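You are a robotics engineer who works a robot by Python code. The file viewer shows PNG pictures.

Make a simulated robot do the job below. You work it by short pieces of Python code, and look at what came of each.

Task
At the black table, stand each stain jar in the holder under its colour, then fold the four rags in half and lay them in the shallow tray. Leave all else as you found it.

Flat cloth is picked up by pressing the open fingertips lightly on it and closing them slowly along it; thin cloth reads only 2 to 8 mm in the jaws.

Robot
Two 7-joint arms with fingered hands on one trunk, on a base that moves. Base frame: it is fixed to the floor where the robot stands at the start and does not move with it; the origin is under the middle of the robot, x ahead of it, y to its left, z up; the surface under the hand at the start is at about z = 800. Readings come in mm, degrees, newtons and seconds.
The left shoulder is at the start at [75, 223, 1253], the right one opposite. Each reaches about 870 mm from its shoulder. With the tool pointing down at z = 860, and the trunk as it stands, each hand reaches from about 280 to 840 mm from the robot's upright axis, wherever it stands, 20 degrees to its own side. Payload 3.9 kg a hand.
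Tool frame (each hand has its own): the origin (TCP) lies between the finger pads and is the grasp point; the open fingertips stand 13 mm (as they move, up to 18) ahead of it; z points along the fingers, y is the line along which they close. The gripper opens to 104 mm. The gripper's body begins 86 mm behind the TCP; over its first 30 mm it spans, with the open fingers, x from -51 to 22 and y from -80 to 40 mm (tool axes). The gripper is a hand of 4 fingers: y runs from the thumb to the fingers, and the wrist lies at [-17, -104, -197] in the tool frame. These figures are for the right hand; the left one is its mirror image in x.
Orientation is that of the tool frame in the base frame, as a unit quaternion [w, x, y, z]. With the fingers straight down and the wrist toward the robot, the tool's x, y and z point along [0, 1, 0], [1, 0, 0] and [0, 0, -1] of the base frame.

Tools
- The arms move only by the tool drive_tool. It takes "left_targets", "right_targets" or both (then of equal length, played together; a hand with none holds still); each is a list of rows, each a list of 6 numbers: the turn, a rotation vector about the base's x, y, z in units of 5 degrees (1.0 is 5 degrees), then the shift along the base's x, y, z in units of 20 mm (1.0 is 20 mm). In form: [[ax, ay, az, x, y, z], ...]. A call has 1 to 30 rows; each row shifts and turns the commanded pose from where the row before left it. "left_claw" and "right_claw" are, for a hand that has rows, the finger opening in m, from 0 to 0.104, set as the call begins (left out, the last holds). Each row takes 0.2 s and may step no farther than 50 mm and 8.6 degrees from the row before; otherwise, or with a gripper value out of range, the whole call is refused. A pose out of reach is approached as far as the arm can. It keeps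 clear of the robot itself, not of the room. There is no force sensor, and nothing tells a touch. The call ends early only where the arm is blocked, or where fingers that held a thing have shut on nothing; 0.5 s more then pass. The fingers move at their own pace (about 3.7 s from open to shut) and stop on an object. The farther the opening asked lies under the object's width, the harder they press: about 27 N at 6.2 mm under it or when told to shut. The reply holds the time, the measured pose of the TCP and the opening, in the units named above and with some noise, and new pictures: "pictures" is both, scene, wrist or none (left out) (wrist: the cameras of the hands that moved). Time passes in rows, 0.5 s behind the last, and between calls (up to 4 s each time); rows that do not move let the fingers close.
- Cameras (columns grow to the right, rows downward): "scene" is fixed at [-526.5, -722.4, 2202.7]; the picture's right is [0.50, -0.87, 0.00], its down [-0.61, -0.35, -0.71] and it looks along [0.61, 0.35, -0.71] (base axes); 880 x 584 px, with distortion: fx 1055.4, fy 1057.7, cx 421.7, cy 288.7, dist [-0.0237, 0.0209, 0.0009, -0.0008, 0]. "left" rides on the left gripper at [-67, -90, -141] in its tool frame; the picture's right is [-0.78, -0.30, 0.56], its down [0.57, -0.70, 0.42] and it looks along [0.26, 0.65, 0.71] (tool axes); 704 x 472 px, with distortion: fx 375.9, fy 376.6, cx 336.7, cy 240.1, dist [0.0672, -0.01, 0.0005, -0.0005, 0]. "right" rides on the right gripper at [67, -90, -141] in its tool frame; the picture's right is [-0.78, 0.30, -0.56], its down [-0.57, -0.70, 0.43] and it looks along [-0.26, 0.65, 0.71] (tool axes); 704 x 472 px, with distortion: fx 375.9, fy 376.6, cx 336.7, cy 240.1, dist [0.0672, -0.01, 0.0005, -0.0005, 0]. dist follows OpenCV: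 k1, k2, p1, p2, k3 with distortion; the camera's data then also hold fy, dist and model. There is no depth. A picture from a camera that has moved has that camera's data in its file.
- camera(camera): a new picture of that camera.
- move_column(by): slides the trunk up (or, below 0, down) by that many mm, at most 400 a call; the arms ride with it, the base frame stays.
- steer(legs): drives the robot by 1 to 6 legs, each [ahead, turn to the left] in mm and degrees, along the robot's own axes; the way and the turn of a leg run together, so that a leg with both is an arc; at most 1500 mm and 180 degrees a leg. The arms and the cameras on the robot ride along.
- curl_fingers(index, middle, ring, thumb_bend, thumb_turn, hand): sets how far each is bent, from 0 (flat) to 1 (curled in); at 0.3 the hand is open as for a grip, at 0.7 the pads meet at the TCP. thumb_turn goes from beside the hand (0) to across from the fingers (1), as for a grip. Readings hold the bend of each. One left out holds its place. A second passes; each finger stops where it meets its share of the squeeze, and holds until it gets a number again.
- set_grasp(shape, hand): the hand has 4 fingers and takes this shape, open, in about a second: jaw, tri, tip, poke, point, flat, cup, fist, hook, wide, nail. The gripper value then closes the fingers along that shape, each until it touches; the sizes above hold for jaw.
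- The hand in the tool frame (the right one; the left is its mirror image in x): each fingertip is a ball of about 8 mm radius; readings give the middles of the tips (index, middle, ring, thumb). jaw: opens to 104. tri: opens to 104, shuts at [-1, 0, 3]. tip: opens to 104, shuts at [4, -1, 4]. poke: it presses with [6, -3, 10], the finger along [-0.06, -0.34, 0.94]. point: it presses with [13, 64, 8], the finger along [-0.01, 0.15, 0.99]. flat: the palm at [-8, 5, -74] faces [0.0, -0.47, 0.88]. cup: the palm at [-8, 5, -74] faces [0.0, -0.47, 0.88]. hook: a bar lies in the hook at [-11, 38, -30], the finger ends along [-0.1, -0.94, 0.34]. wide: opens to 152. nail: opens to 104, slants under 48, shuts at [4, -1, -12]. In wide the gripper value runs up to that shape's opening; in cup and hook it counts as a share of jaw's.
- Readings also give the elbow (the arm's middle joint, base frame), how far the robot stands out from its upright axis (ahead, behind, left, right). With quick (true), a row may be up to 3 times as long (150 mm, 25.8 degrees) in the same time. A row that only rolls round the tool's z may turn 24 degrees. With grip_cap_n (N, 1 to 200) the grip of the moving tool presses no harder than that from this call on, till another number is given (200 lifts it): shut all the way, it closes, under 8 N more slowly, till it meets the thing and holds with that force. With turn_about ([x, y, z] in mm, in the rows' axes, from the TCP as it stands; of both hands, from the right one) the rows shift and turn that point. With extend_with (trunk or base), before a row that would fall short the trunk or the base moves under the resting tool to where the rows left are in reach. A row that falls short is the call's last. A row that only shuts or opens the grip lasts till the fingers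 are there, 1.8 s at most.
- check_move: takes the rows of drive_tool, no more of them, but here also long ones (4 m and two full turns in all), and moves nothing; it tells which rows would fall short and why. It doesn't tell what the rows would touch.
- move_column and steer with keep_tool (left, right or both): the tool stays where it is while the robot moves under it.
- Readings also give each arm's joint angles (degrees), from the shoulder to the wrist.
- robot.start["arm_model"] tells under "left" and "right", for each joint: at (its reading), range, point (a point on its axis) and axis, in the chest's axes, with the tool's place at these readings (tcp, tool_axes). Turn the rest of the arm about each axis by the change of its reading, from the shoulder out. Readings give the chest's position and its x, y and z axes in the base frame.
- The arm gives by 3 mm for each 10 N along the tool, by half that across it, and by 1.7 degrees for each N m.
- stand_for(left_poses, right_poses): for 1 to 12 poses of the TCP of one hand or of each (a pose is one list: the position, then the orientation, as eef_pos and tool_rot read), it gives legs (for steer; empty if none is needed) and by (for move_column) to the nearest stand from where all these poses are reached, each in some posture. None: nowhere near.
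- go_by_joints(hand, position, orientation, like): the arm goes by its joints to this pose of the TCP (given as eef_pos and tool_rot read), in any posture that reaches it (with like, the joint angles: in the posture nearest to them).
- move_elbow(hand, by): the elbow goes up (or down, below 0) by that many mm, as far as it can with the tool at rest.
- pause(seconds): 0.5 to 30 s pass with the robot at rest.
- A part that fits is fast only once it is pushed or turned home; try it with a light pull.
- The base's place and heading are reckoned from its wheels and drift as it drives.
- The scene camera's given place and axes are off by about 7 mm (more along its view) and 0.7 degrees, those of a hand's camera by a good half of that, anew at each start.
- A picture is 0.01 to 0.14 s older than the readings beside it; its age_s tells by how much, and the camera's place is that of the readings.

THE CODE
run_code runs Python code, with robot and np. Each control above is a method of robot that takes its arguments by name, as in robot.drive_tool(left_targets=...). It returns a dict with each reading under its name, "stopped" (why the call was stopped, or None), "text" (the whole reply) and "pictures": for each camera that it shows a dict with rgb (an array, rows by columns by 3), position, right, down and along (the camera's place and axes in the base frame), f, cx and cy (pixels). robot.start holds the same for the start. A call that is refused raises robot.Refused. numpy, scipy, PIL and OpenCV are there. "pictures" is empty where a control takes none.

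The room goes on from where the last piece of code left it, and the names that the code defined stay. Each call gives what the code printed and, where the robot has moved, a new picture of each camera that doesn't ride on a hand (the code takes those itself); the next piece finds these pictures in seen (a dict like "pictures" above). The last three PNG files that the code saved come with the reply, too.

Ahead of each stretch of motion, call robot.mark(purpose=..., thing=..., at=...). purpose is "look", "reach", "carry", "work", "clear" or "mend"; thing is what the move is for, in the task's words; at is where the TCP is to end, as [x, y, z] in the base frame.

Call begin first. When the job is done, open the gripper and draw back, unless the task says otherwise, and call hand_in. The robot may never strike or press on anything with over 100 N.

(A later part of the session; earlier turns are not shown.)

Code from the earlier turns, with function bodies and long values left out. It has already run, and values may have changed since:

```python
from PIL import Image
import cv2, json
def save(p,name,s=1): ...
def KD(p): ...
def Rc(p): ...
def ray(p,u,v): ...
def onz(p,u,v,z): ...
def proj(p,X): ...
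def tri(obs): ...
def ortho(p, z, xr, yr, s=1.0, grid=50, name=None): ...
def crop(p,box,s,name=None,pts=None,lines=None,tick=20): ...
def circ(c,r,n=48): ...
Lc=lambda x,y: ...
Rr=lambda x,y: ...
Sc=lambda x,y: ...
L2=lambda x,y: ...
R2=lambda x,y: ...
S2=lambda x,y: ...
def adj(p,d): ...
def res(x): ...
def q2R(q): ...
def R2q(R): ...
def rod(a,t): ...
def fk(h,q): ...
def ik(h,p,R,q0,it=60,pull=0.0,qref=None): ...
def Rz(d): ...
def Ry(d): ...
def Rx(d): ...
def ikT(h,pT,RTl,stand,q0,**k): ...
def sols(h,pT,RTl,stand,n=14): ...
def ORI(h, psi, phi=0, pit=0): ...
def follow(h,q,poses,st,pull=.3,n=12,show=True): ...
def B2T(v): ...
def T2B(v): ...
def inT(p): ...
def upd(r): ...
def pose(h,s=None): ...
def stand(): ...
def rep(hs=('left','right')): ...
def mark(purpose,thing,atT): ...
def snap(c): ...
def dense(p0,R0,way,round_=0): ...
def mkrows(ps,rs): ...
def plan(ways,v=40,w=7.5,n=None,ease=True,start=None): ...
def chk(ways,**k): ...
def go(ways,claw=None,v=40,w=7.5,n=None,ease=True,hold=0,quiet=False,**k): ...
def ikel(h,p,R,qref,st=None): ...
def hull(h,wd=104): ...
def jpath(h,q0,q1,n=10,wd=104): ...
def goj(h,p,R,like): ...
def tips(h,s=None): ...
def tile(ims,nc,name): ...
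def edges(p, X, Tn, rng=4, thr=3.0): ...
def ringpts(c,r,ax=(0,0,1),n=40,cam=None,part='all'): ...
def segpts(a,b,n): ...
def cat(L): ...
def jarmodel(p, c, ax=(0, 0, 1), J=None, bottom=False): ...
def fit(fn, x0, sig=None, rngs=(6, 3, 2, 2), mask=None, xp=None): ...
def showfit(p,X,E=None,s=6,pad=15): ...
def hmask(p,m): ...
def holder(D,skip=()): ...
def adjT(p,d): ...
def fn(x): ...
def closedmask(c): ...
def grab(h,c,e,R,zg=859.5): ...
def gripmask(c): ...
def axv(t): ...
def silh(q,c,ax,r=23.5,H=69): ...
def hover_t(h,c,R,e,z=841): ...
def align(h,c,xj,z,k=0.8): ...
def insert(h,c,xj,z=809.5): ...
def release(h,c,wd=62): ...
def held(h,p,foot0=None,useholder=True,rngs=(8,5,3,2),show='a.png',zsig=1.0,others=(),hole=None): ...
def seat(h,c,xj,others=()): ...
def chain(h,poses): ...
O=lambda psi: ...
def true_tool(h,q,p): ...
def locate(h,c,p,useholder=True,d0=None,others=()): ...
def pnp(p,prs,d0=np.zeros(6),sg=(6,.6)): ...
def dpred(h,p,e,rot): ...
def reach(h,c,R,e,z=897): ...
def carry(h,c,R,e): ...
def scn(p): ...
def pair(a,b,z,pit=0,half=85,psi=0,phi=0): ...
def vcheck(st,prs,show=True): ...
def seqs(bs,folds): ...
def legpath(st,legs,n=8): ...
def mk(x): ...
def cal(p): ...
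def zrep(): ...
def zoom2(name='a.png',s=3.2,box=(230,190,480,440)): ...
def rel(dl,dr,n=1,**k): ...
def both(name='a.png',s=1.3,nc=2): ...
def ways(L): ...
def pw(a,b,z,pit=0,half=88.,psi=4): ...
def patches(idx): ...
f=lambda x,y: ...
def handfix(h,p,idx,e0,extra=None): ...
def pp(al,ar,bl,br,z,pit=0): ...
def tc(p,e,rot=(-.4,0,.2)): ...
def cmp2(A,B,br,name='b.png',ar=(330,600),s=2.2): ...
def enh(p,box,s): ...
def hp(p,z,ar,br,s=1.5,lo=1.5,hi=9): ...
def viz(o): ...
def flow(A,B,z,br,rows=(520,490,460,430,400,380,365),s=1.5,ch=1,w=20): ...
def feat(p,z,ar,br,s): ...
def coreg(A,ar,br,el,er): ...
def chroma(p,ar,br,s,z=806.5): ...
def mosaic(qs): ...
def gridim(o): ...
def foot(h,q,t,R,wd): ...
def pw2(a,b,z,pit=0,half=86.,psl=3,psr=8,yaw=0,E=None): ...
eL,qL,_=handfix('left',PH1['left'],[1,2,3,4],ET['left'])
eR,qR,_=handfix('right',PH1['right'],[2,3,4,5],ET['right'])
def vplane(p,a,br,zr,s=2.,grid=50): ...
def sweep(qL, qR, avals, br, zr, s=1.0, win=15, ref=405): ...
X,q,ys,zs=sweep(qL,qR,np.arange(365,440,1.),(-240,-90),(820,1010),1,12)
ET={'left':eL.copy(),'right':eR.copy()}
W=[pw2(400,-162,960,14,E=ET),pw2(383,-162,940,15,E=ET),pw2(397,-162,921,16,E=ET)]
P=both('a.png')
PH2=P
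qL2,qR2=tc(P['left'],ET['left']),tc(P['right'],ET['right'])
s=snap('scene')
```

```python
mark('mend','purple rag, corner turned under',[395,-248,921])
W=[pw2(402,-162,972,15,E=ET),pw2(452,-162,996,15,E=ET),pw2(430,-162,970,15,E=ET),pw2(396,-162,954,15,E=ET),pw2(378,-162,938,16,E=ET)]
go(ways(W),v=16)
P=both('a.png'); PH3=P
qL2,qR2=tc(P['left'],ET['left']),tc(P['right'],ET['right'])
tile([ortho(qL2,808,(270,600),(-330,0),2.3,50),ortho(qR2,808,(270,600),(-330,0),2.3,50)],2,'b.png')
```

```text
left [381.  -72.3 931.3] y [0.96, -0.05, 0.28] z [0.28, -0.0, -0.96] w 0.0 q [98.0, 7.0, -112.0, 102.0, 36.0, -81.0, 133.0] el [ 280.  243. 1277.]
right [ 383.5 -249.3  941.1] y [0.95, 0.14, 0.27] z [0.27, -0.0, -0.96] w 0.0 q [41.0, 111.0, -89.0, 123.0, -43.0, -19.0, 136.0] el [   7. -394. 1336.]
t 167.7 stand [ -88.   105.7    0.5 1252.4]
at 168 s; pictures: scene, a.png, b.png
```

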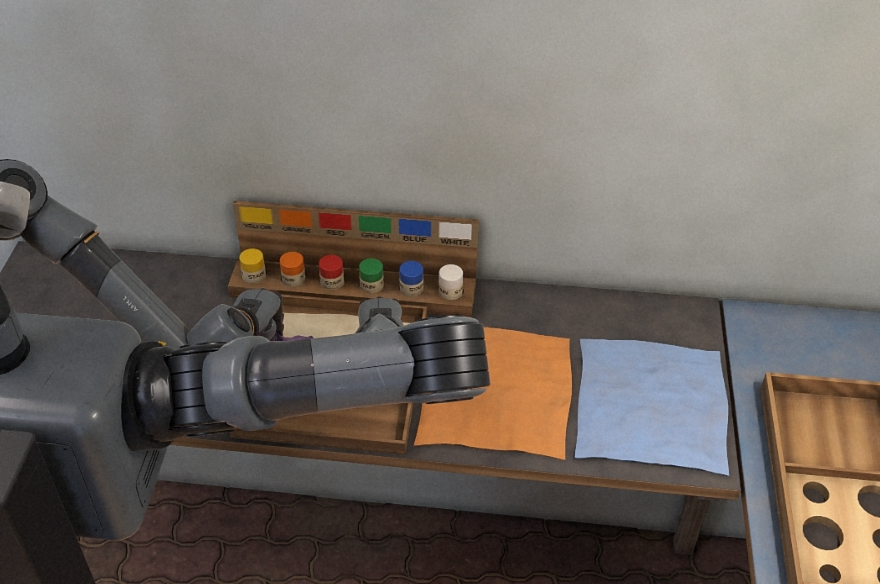

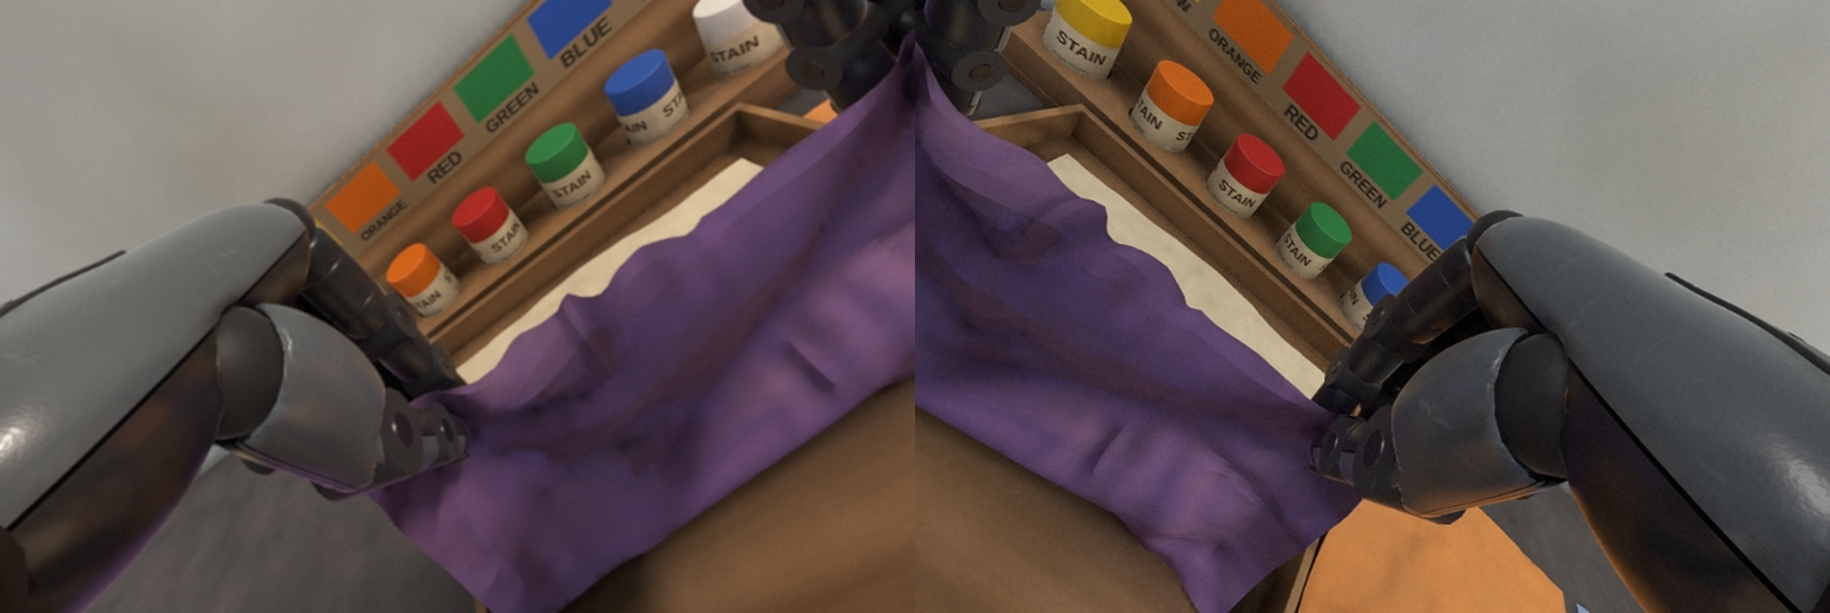

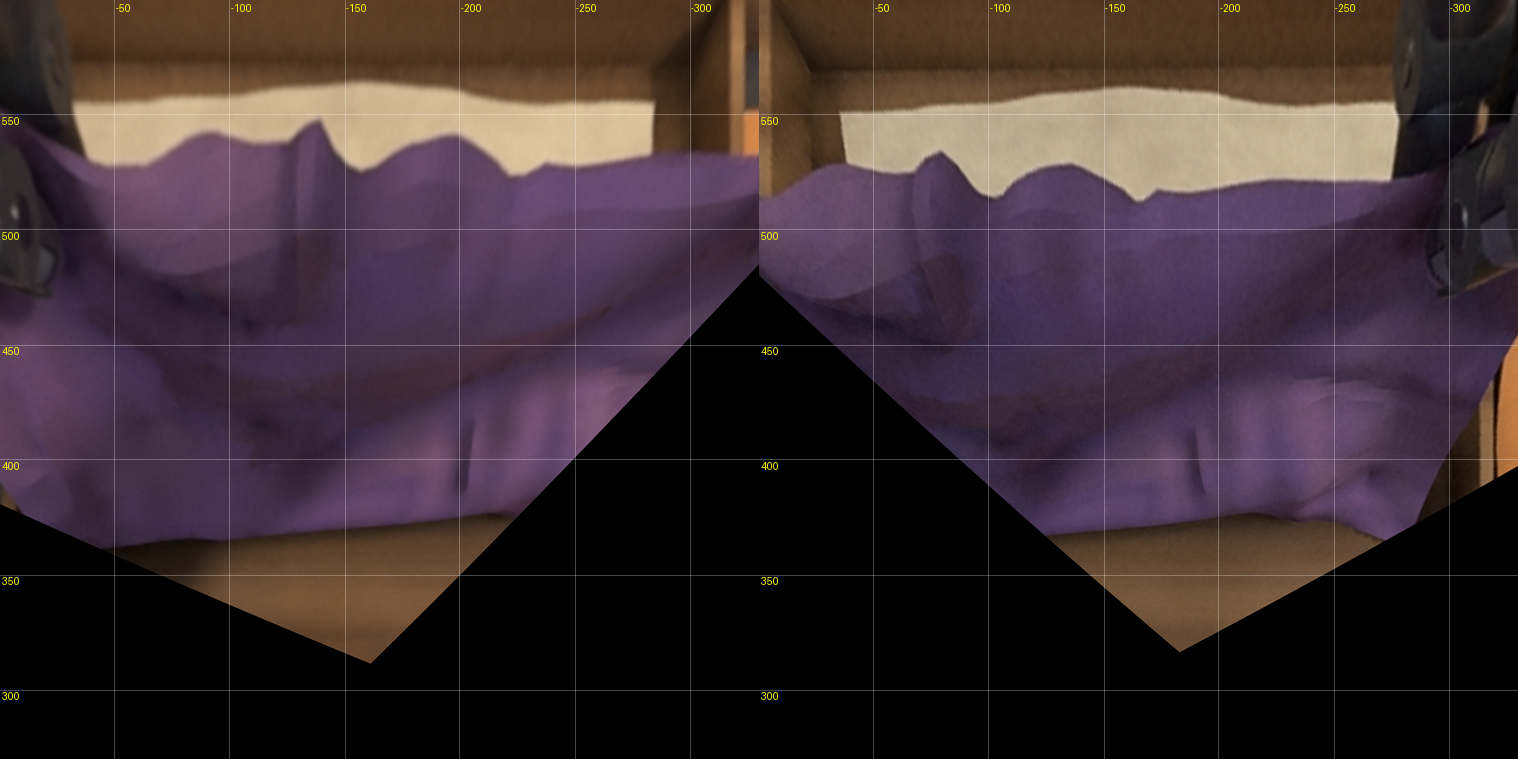

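```python
def br(im,g=.7,k=300): return Image.fromarray(np.clip((np.array(im).astype(float)/255)**g*k,0,255).astype(np.uint8))
tile([br(crop(PH3['left'],(270,300,560,472),3)),br(crop(PH3['right'],(60,300,350,472),3))],2,'a.png')
tile([enh(crop(PH3['right'],(120,370,320,472),6))],1,'b.png') if False else None
im=np.array(crop(PH3['right'],(120,370,320,472),7)).astype(float); g=im.mean(2); g=np.clip((g-40)*3.5,0,255); Image.fromarray(g.astype(np.uint8)).save('b.png')
s=snap('scene'); crop(s,(220,280,440,460),5).save('c.png')
```

```text
at 168 s; pictures: a.png, b.png, c.png
```

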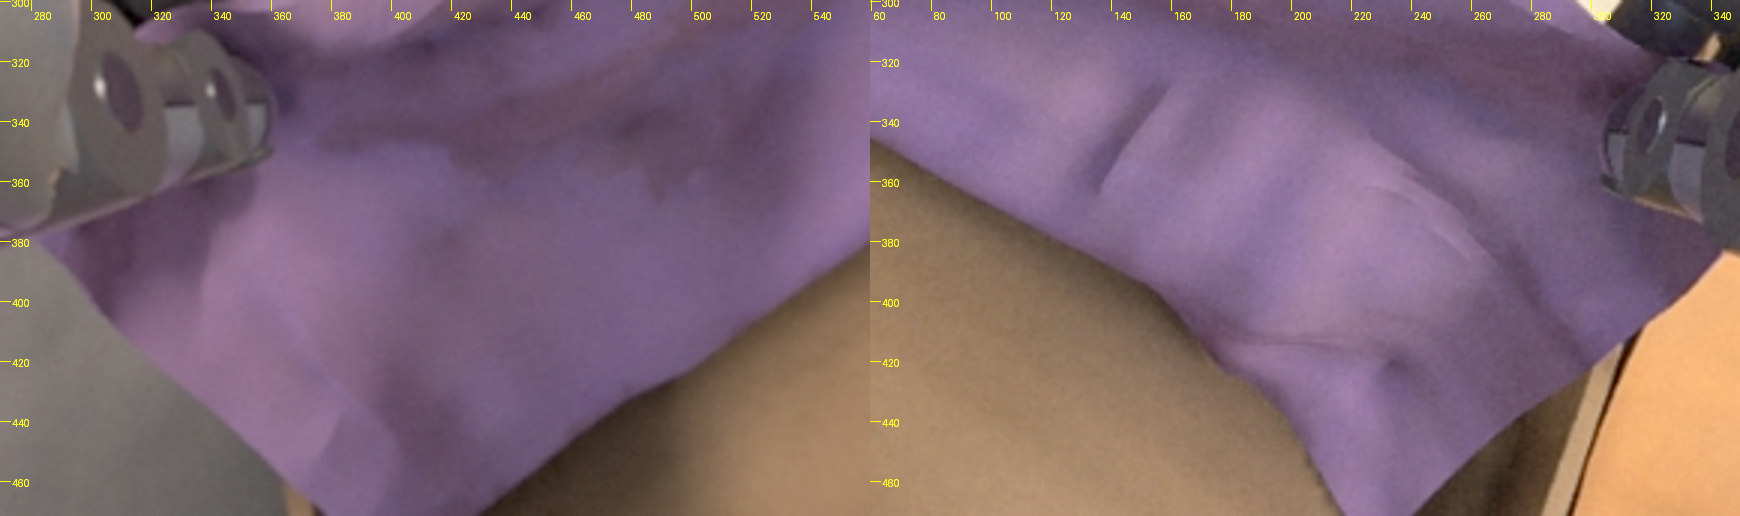

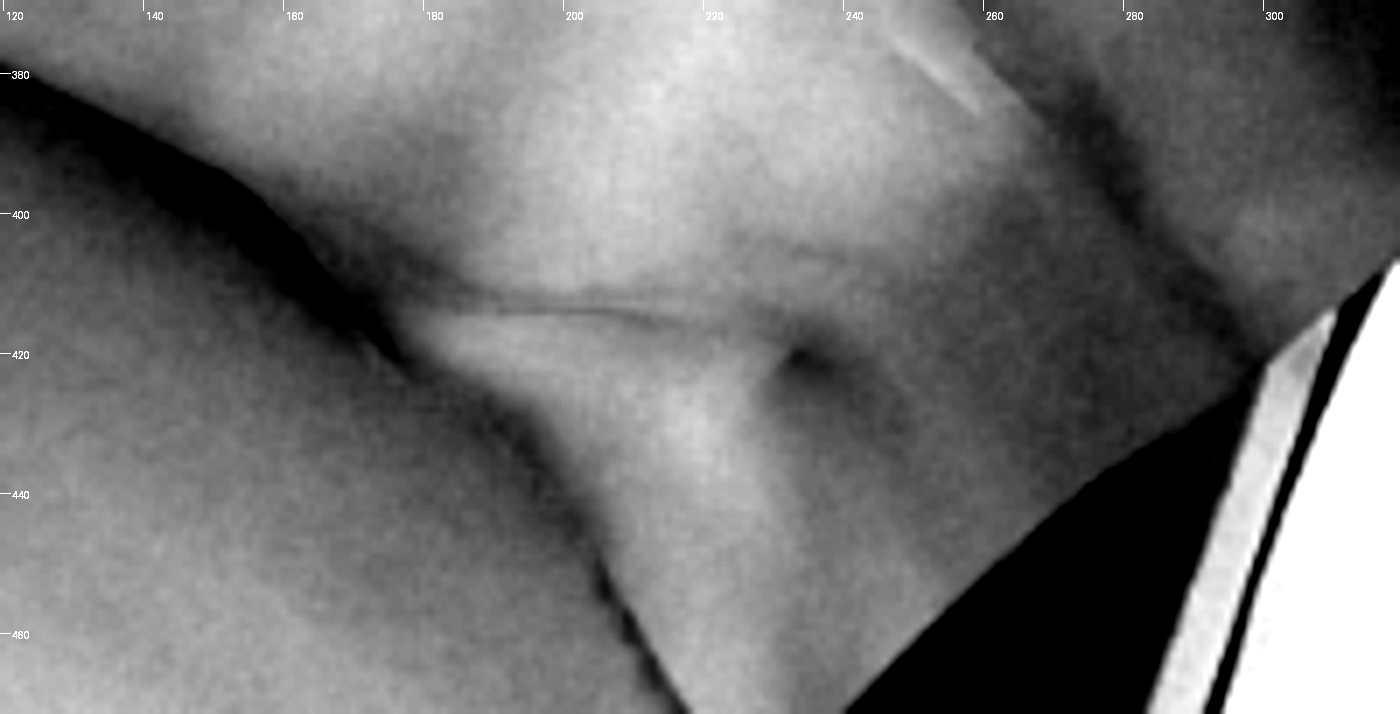

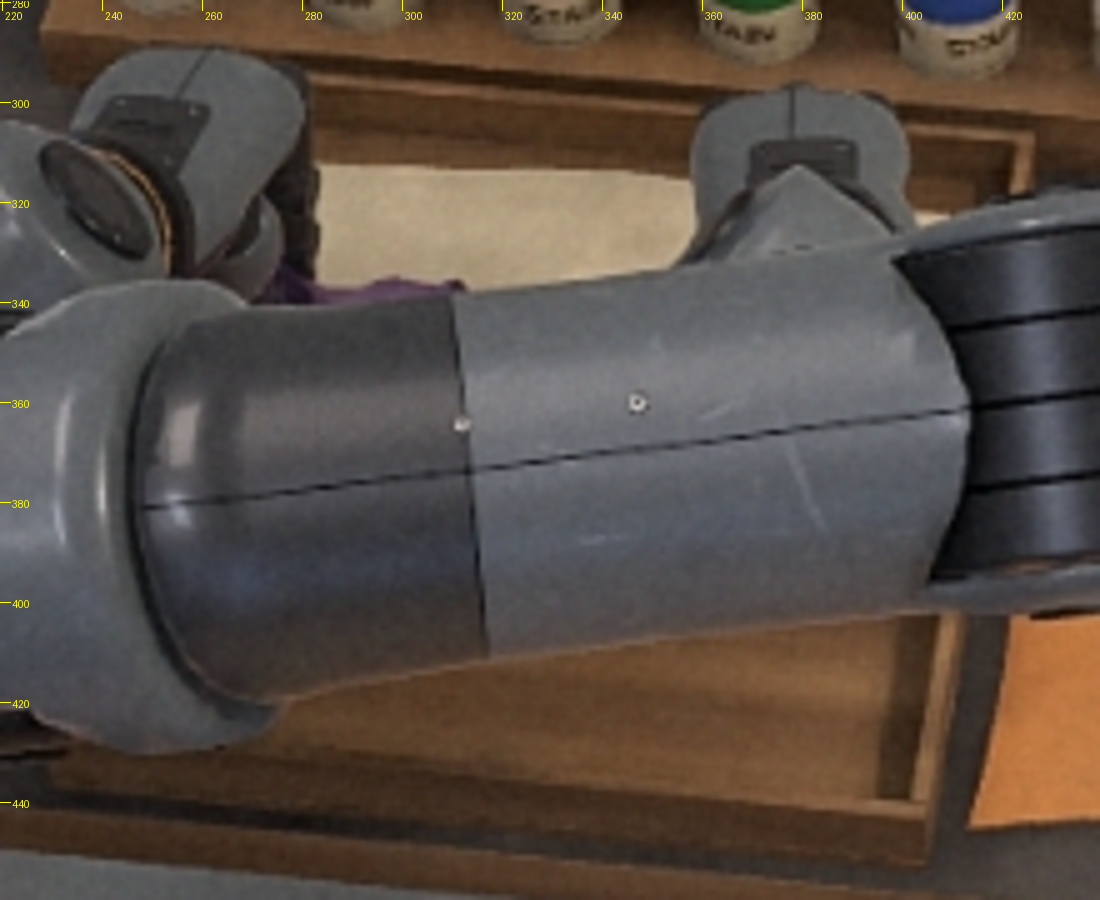

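```python
mark('mend','purple rag, corner turned under',[374,-248,930])
W=[pw2(400,-162,975,15,E=ET),pw2(450,-162,1000,15,E=ET),pw2(520,-162,995,15,E=ET),pw2(512,-162,968,15,E=ET),pw2(470,-162,940,15,E=ET),pw2(425,-162,931,16,E=ET),pw2(374,-162,928,16,E=ET)]
go(ways(W),v=22)
P=both('a.png'); PH4=P
qL2,qR2=tc(P['left'],ET['left']),tc(P['right'],ET['right'])
tile([ortho(qL2,808,(270,600),(-330,0),2.3,50),ortho(qR2,808,(270,600),(-330,0),2.3,50)],2,'b.png')
```

```text
left [378.3 -71.7 921.4] y [0.96, -0.05, 0.28] z [0.28, 0.0, -0.96] w 0.0 q [95.0, 6.0, -112.0, 101.0, 35.0, -82.0, 133.0] el [ 280.  243. 1266.]
right [ 380.2 -250.2  930.8] y [0.95, 0.14, 0.27] z [0.28, 0.0, -0.96] w 0.0 q [19.0, 110.0, -69.0, 121.0, -45.0, -20.0, 139.0] el [   9. -396. 1330.]
t 172.0 stand [ -87.6  105.6    0.5 1254.1]
at 172 s; pictures: scene, a.png, b.png
```

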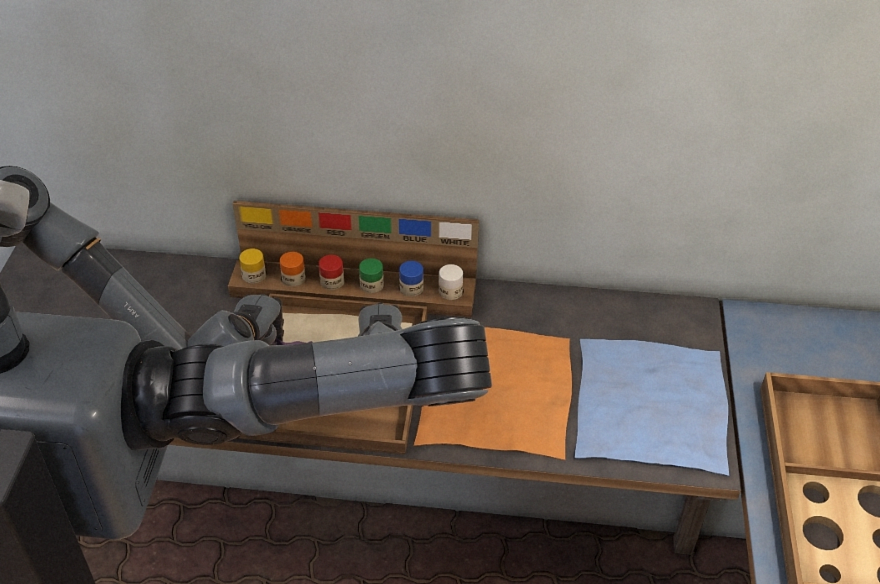

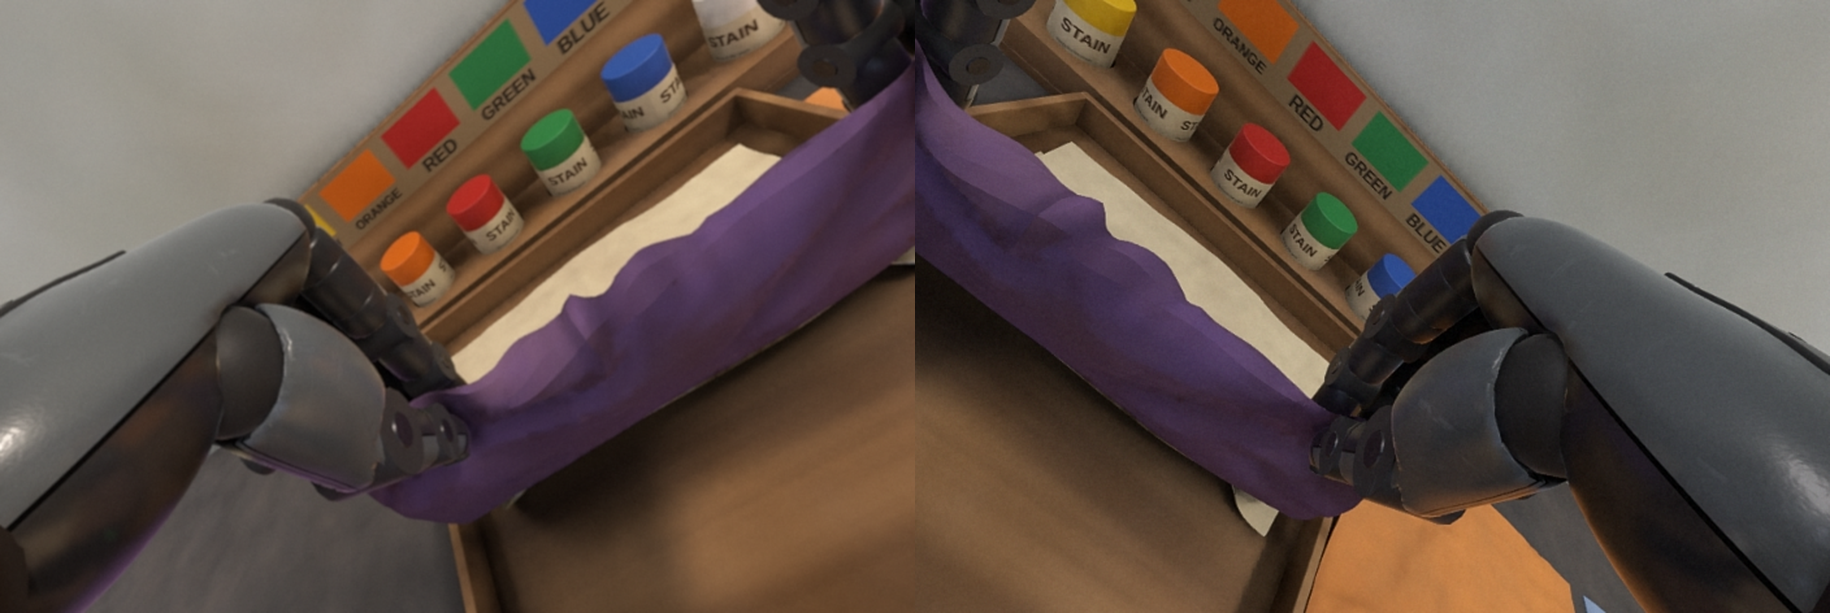

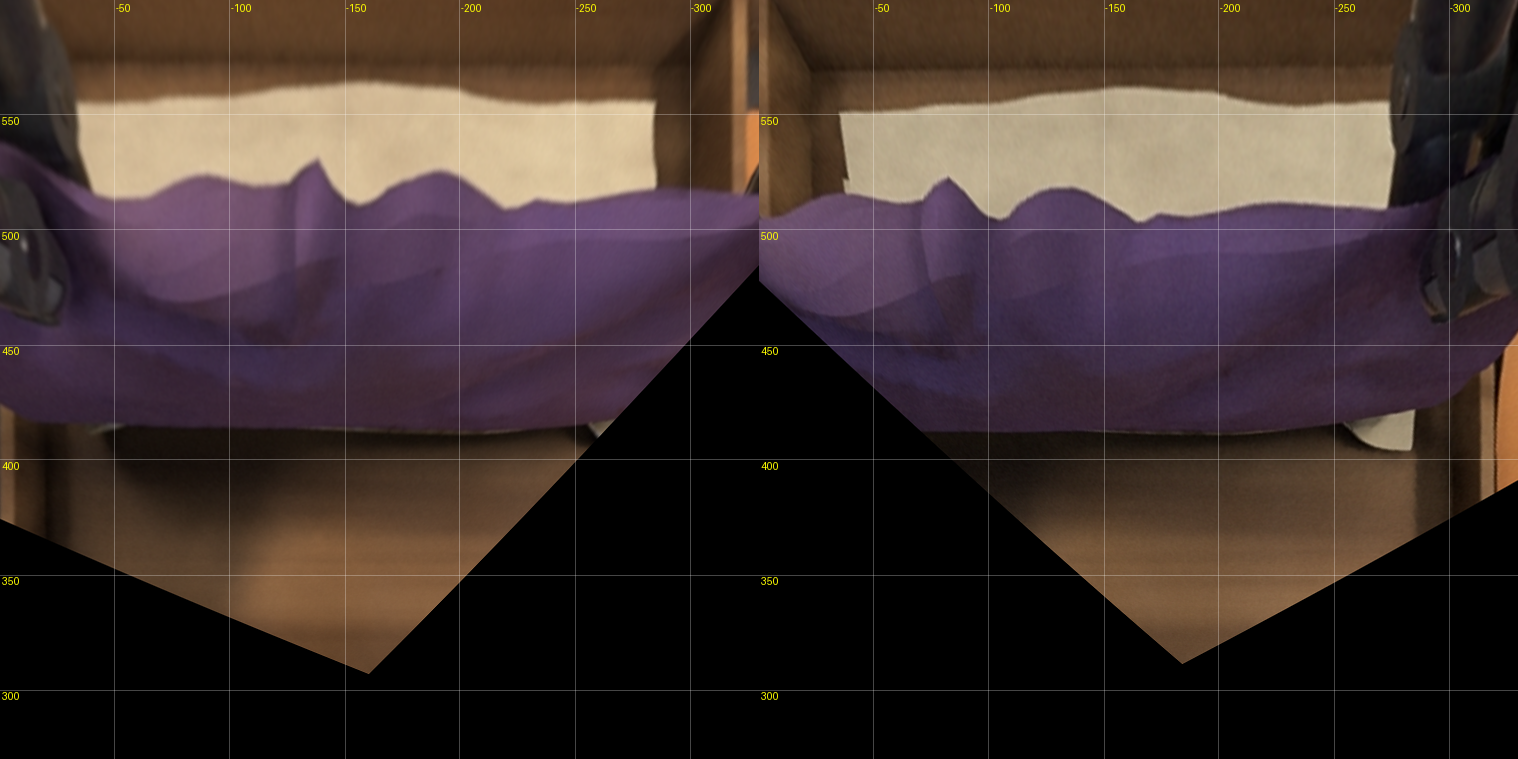

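```python
mark('work','fold the purple rag into the tray',[398,-248,921])
W=[pw2(343,-162,926,16,E=ET)]
go(ways(W),v=15,quiet=True)
PH5={c:snap(c) for c in ['left','right']}
qL2,qR2=tc(PH5['left'],ET['left']),tc(PH5['right'],ET['right'])
tile([ortho(qL2,808,(270,600),(-330,0),2.3,50),ortho(qR2,808,(270,600),(-330,0),2.3,50)],2,'b.png')
tile([br(Image.fromarray(PH5[c]['rgb']).resize((915,613),Image.LANCZOS)) for c in PH5],2,'a.png')
```

```text
at 173 s; pictures: scene, b.png, a.png
```

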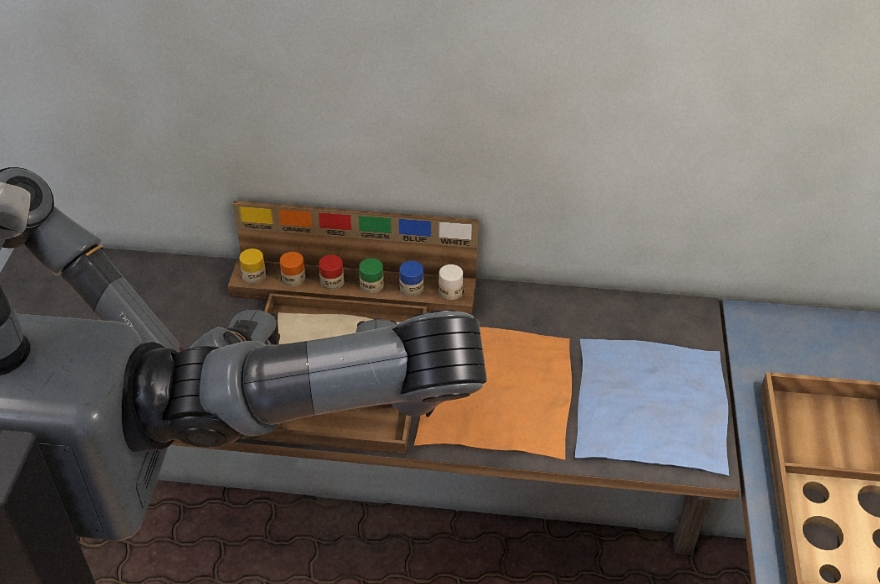

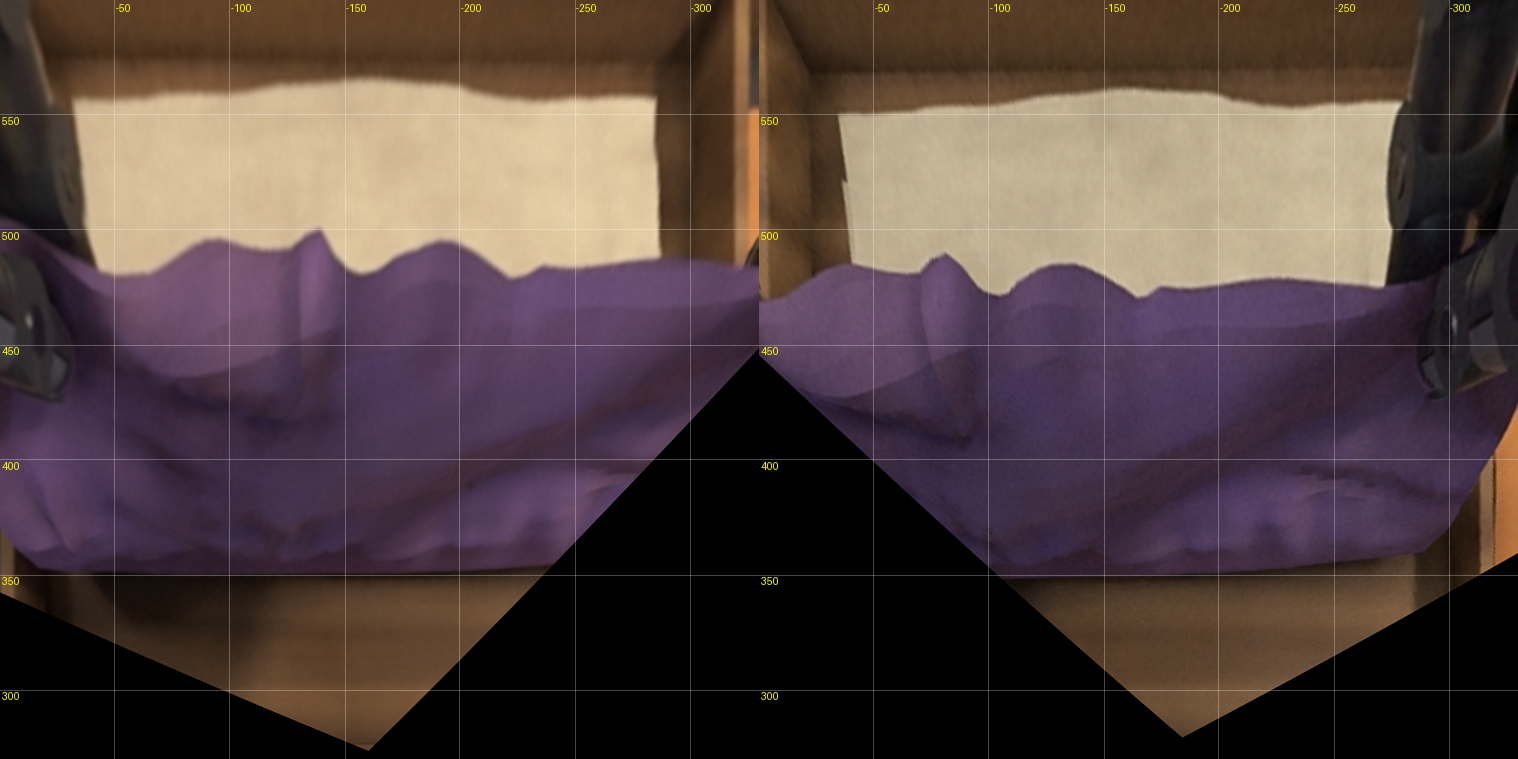

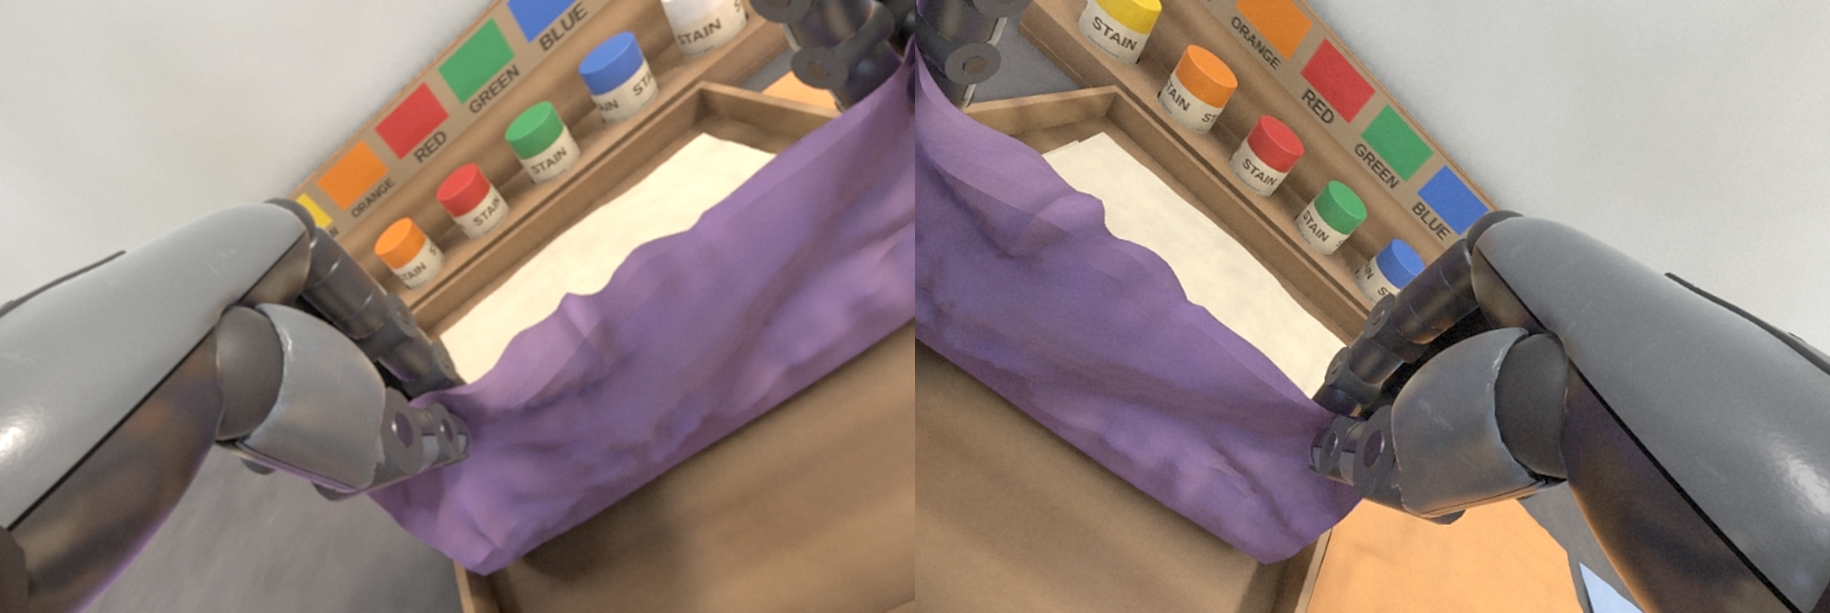

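```python
mark('mend','purple rag, edge too near the tray wall',[452,-248,942])
W=[pw2(372,-162,975,15,E=ET),pw2(440,-162,1000,15,E=ET),pw2(520,-162,995,15,E=ET),pw2(512,-162,968,15,E=ET),pw2(470,-162,940,15,E=ET),pw2(425,-162,931,16,E=ET),pw2(378,-162,928,16,E=ET)]
go(ways(W),v=24,quiet=True)
PH6={c:snap(c) for c in ['left','right']}
qL2,qR2=tc(PH6['left'],ET['left']),tc(PH6['right'],ET['right'])
tile([ortho(qL2,808,(270,600),(-330,0),2.3,50),ortho(qR2,808,(270,600),(-330,0),2.3,50)],2,'b.png')
```

```text
at 177 s; pictures: scene, b.png
```

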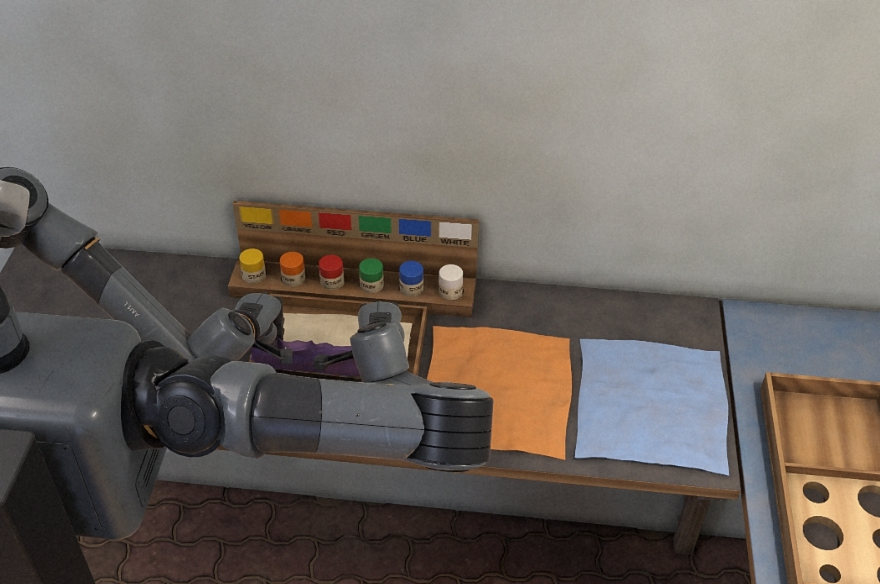

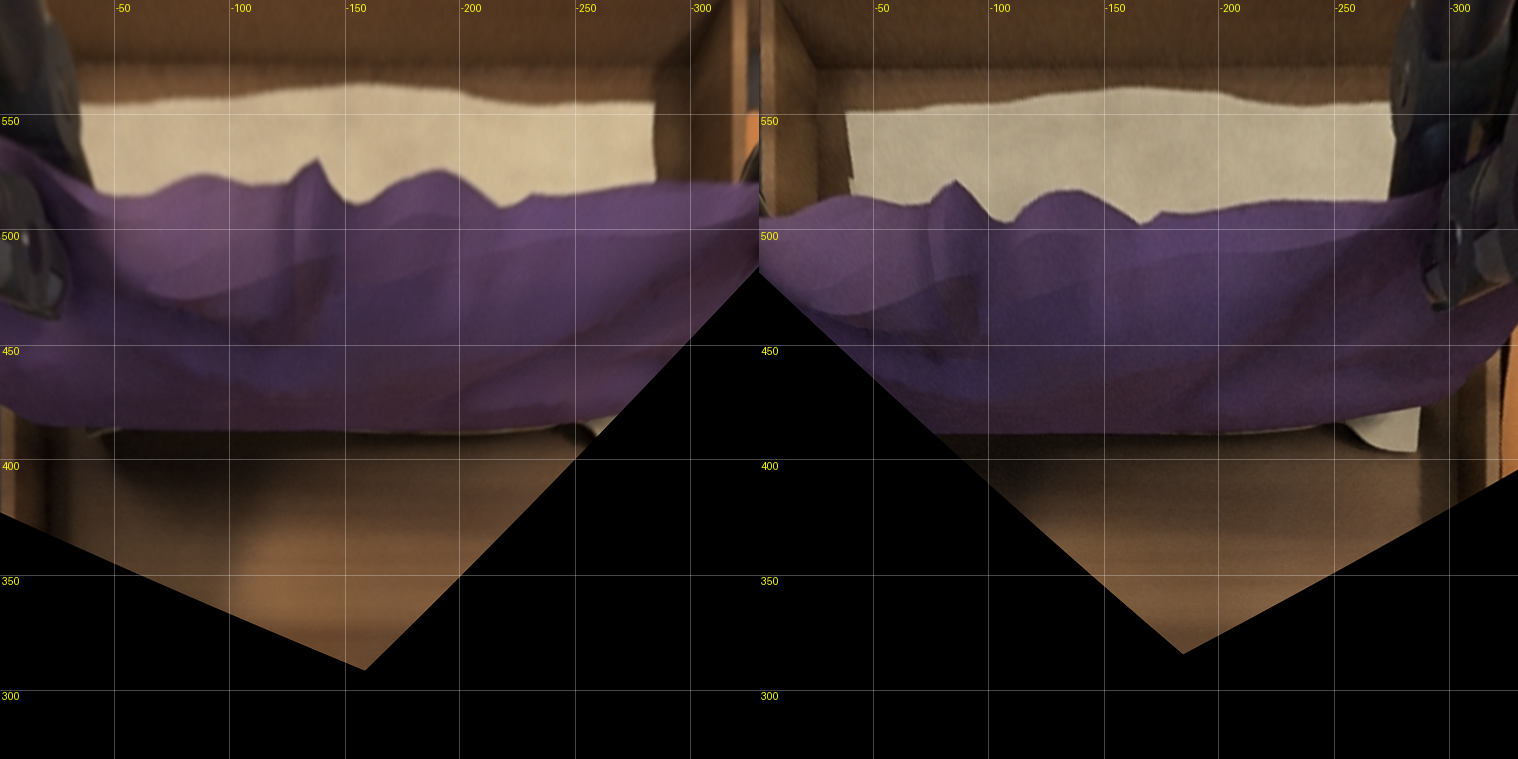

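```python
mark('work','fold the purple rag into the tray',[372,-248,866])
W=[pw2(402,-162,936,16,E=ET),pw2(448,-162,940,16,E=ET),pw2(436,-162,925,17,E=ET),pw2(405,-162,893,19,E=ET),pw2(374,-162,864,21,E=ET)]
go(ways(W),v=14,quiet=True)
PH7=both('a.png')
qL2,qR2=tc(PH7['left'],ET['left']),tc(PH7['right'],ET['right'])
tile([ortho(qL2,815,(270,600),(-330,0),2.3,50),ortho(qR2,815,(270,600),(-330,0),2.3,50)],2,'b.png')
s=snap('scene'); crop(s,(220,280,440,460),5).save('c.png')
```

```text
at 181 s; pictures: scene, a.png, b.png, c.png
```

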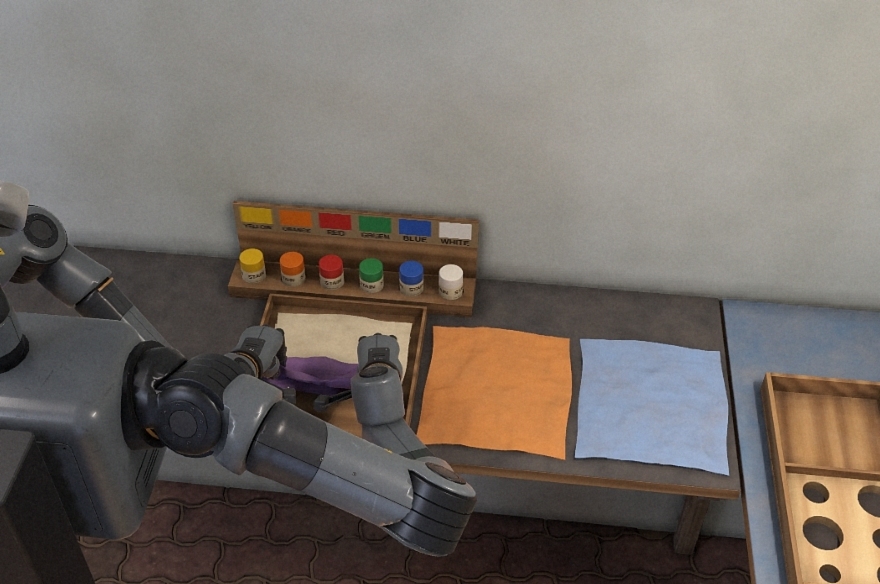

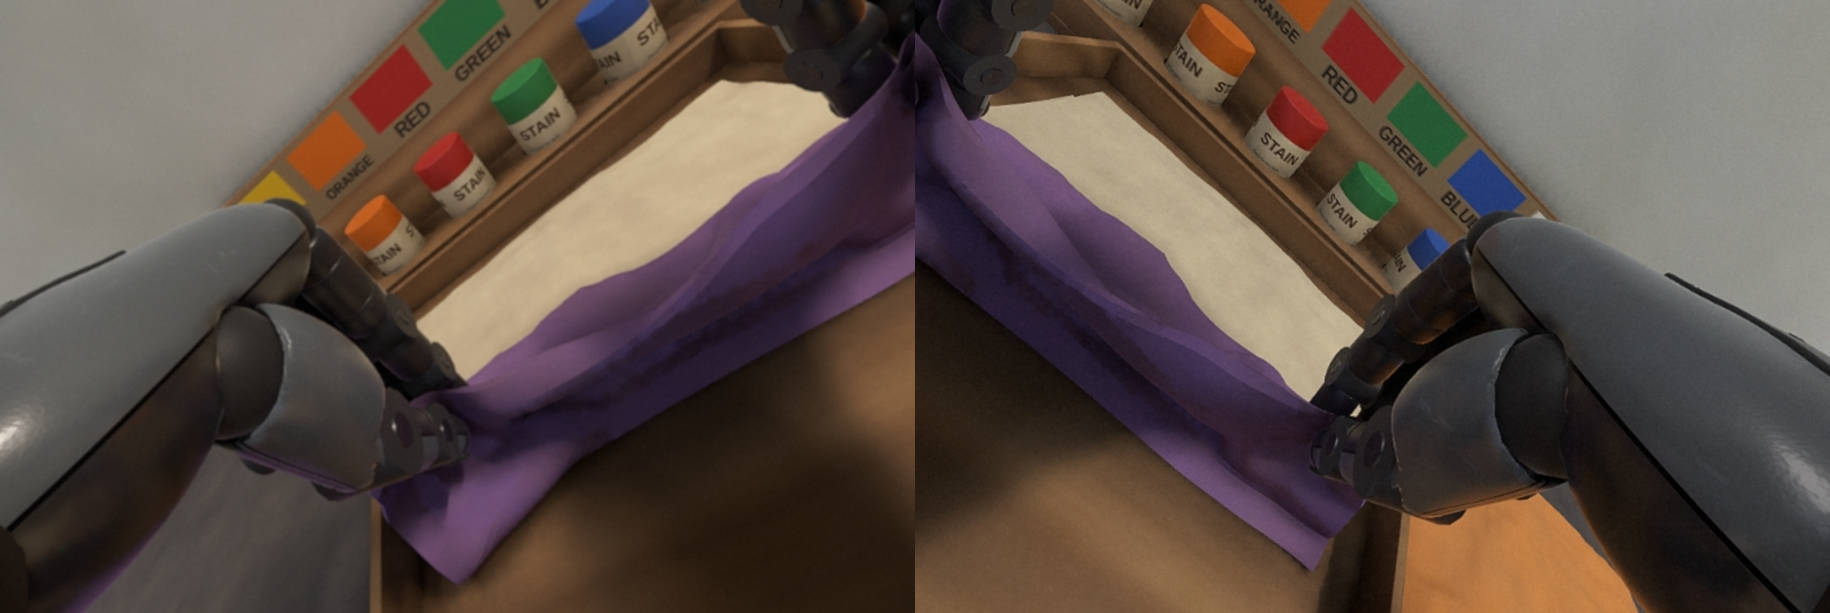

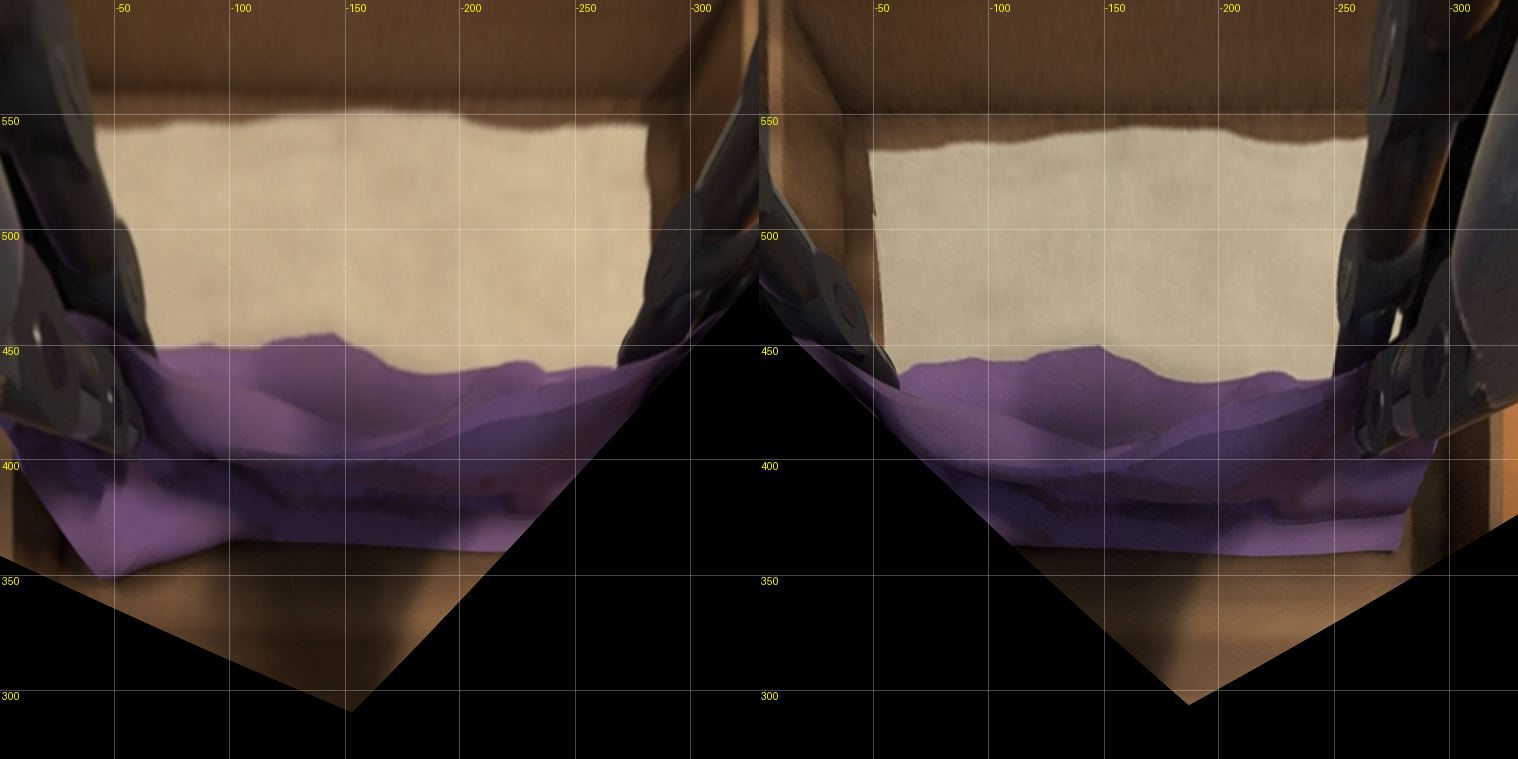

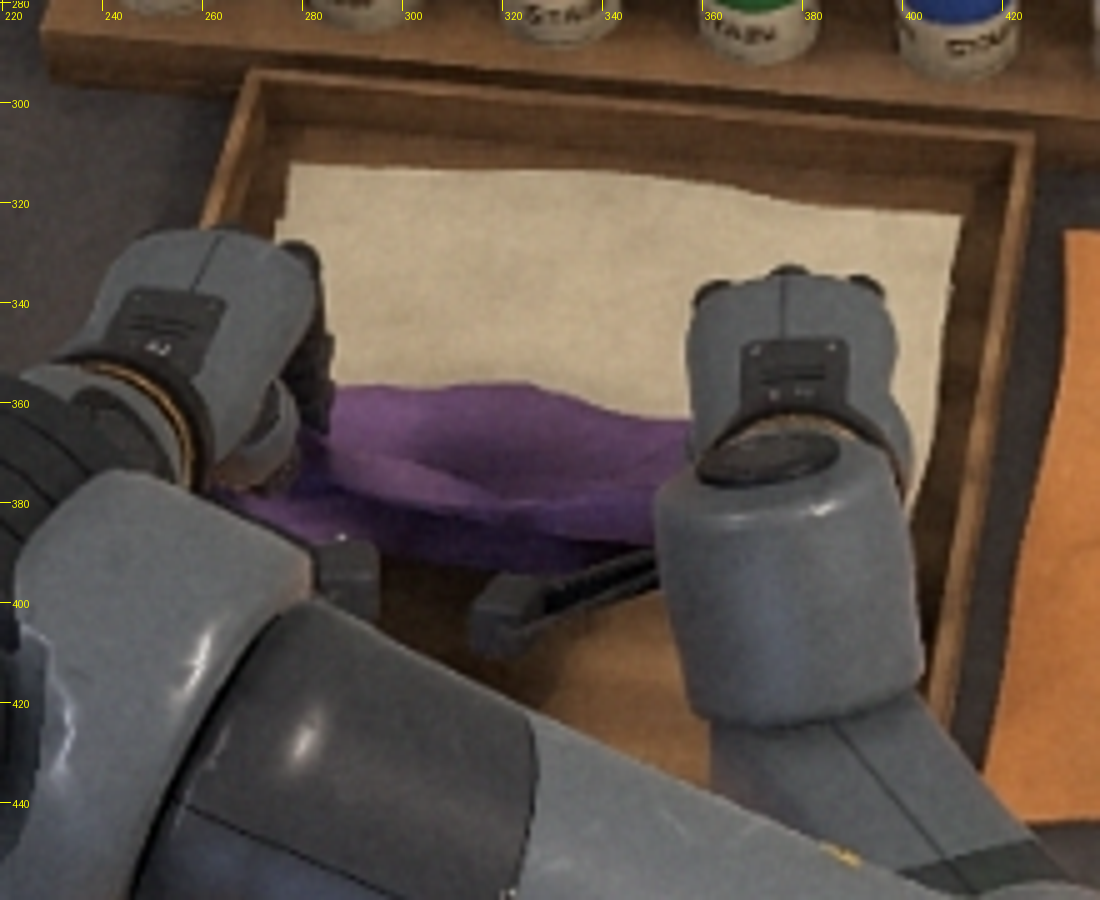

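```python
eL,qL,_=handfix('left',PH7['left'],[1,2,3,4],ET['left'])
eR,qR,_=handfix('right',PH7['right'],[2,3,4],ET['right'])
def gs(im,lo,k): 
    g=np.array(im).astype(float); return Image.fromarray(np.clip((g-lo)*k,0,255).astype(np.uint8))
tile([gs(ortho(qL,818,(330,490),(-310,-10),5,50),20,2.2),gs(ortho(qR,818,(330,490),(-310,-10),5,50),20,2.2)],1,'a.png')
```

```text
left [-2.18, -4.61, 3.59, -0.62, -0.04, 0.36] (85, 0.08) true [376.  -75.  861.3] e [-2.6 -3.5  3.6]
right [2.21, 7.27, 1.29, -0.06, 0.05, 0.26] (69, 0.09) true [ 374.9 -242.7  865.2] e [-5.2  7.4 -1.5]
at 181 s; pictures: a.png
```

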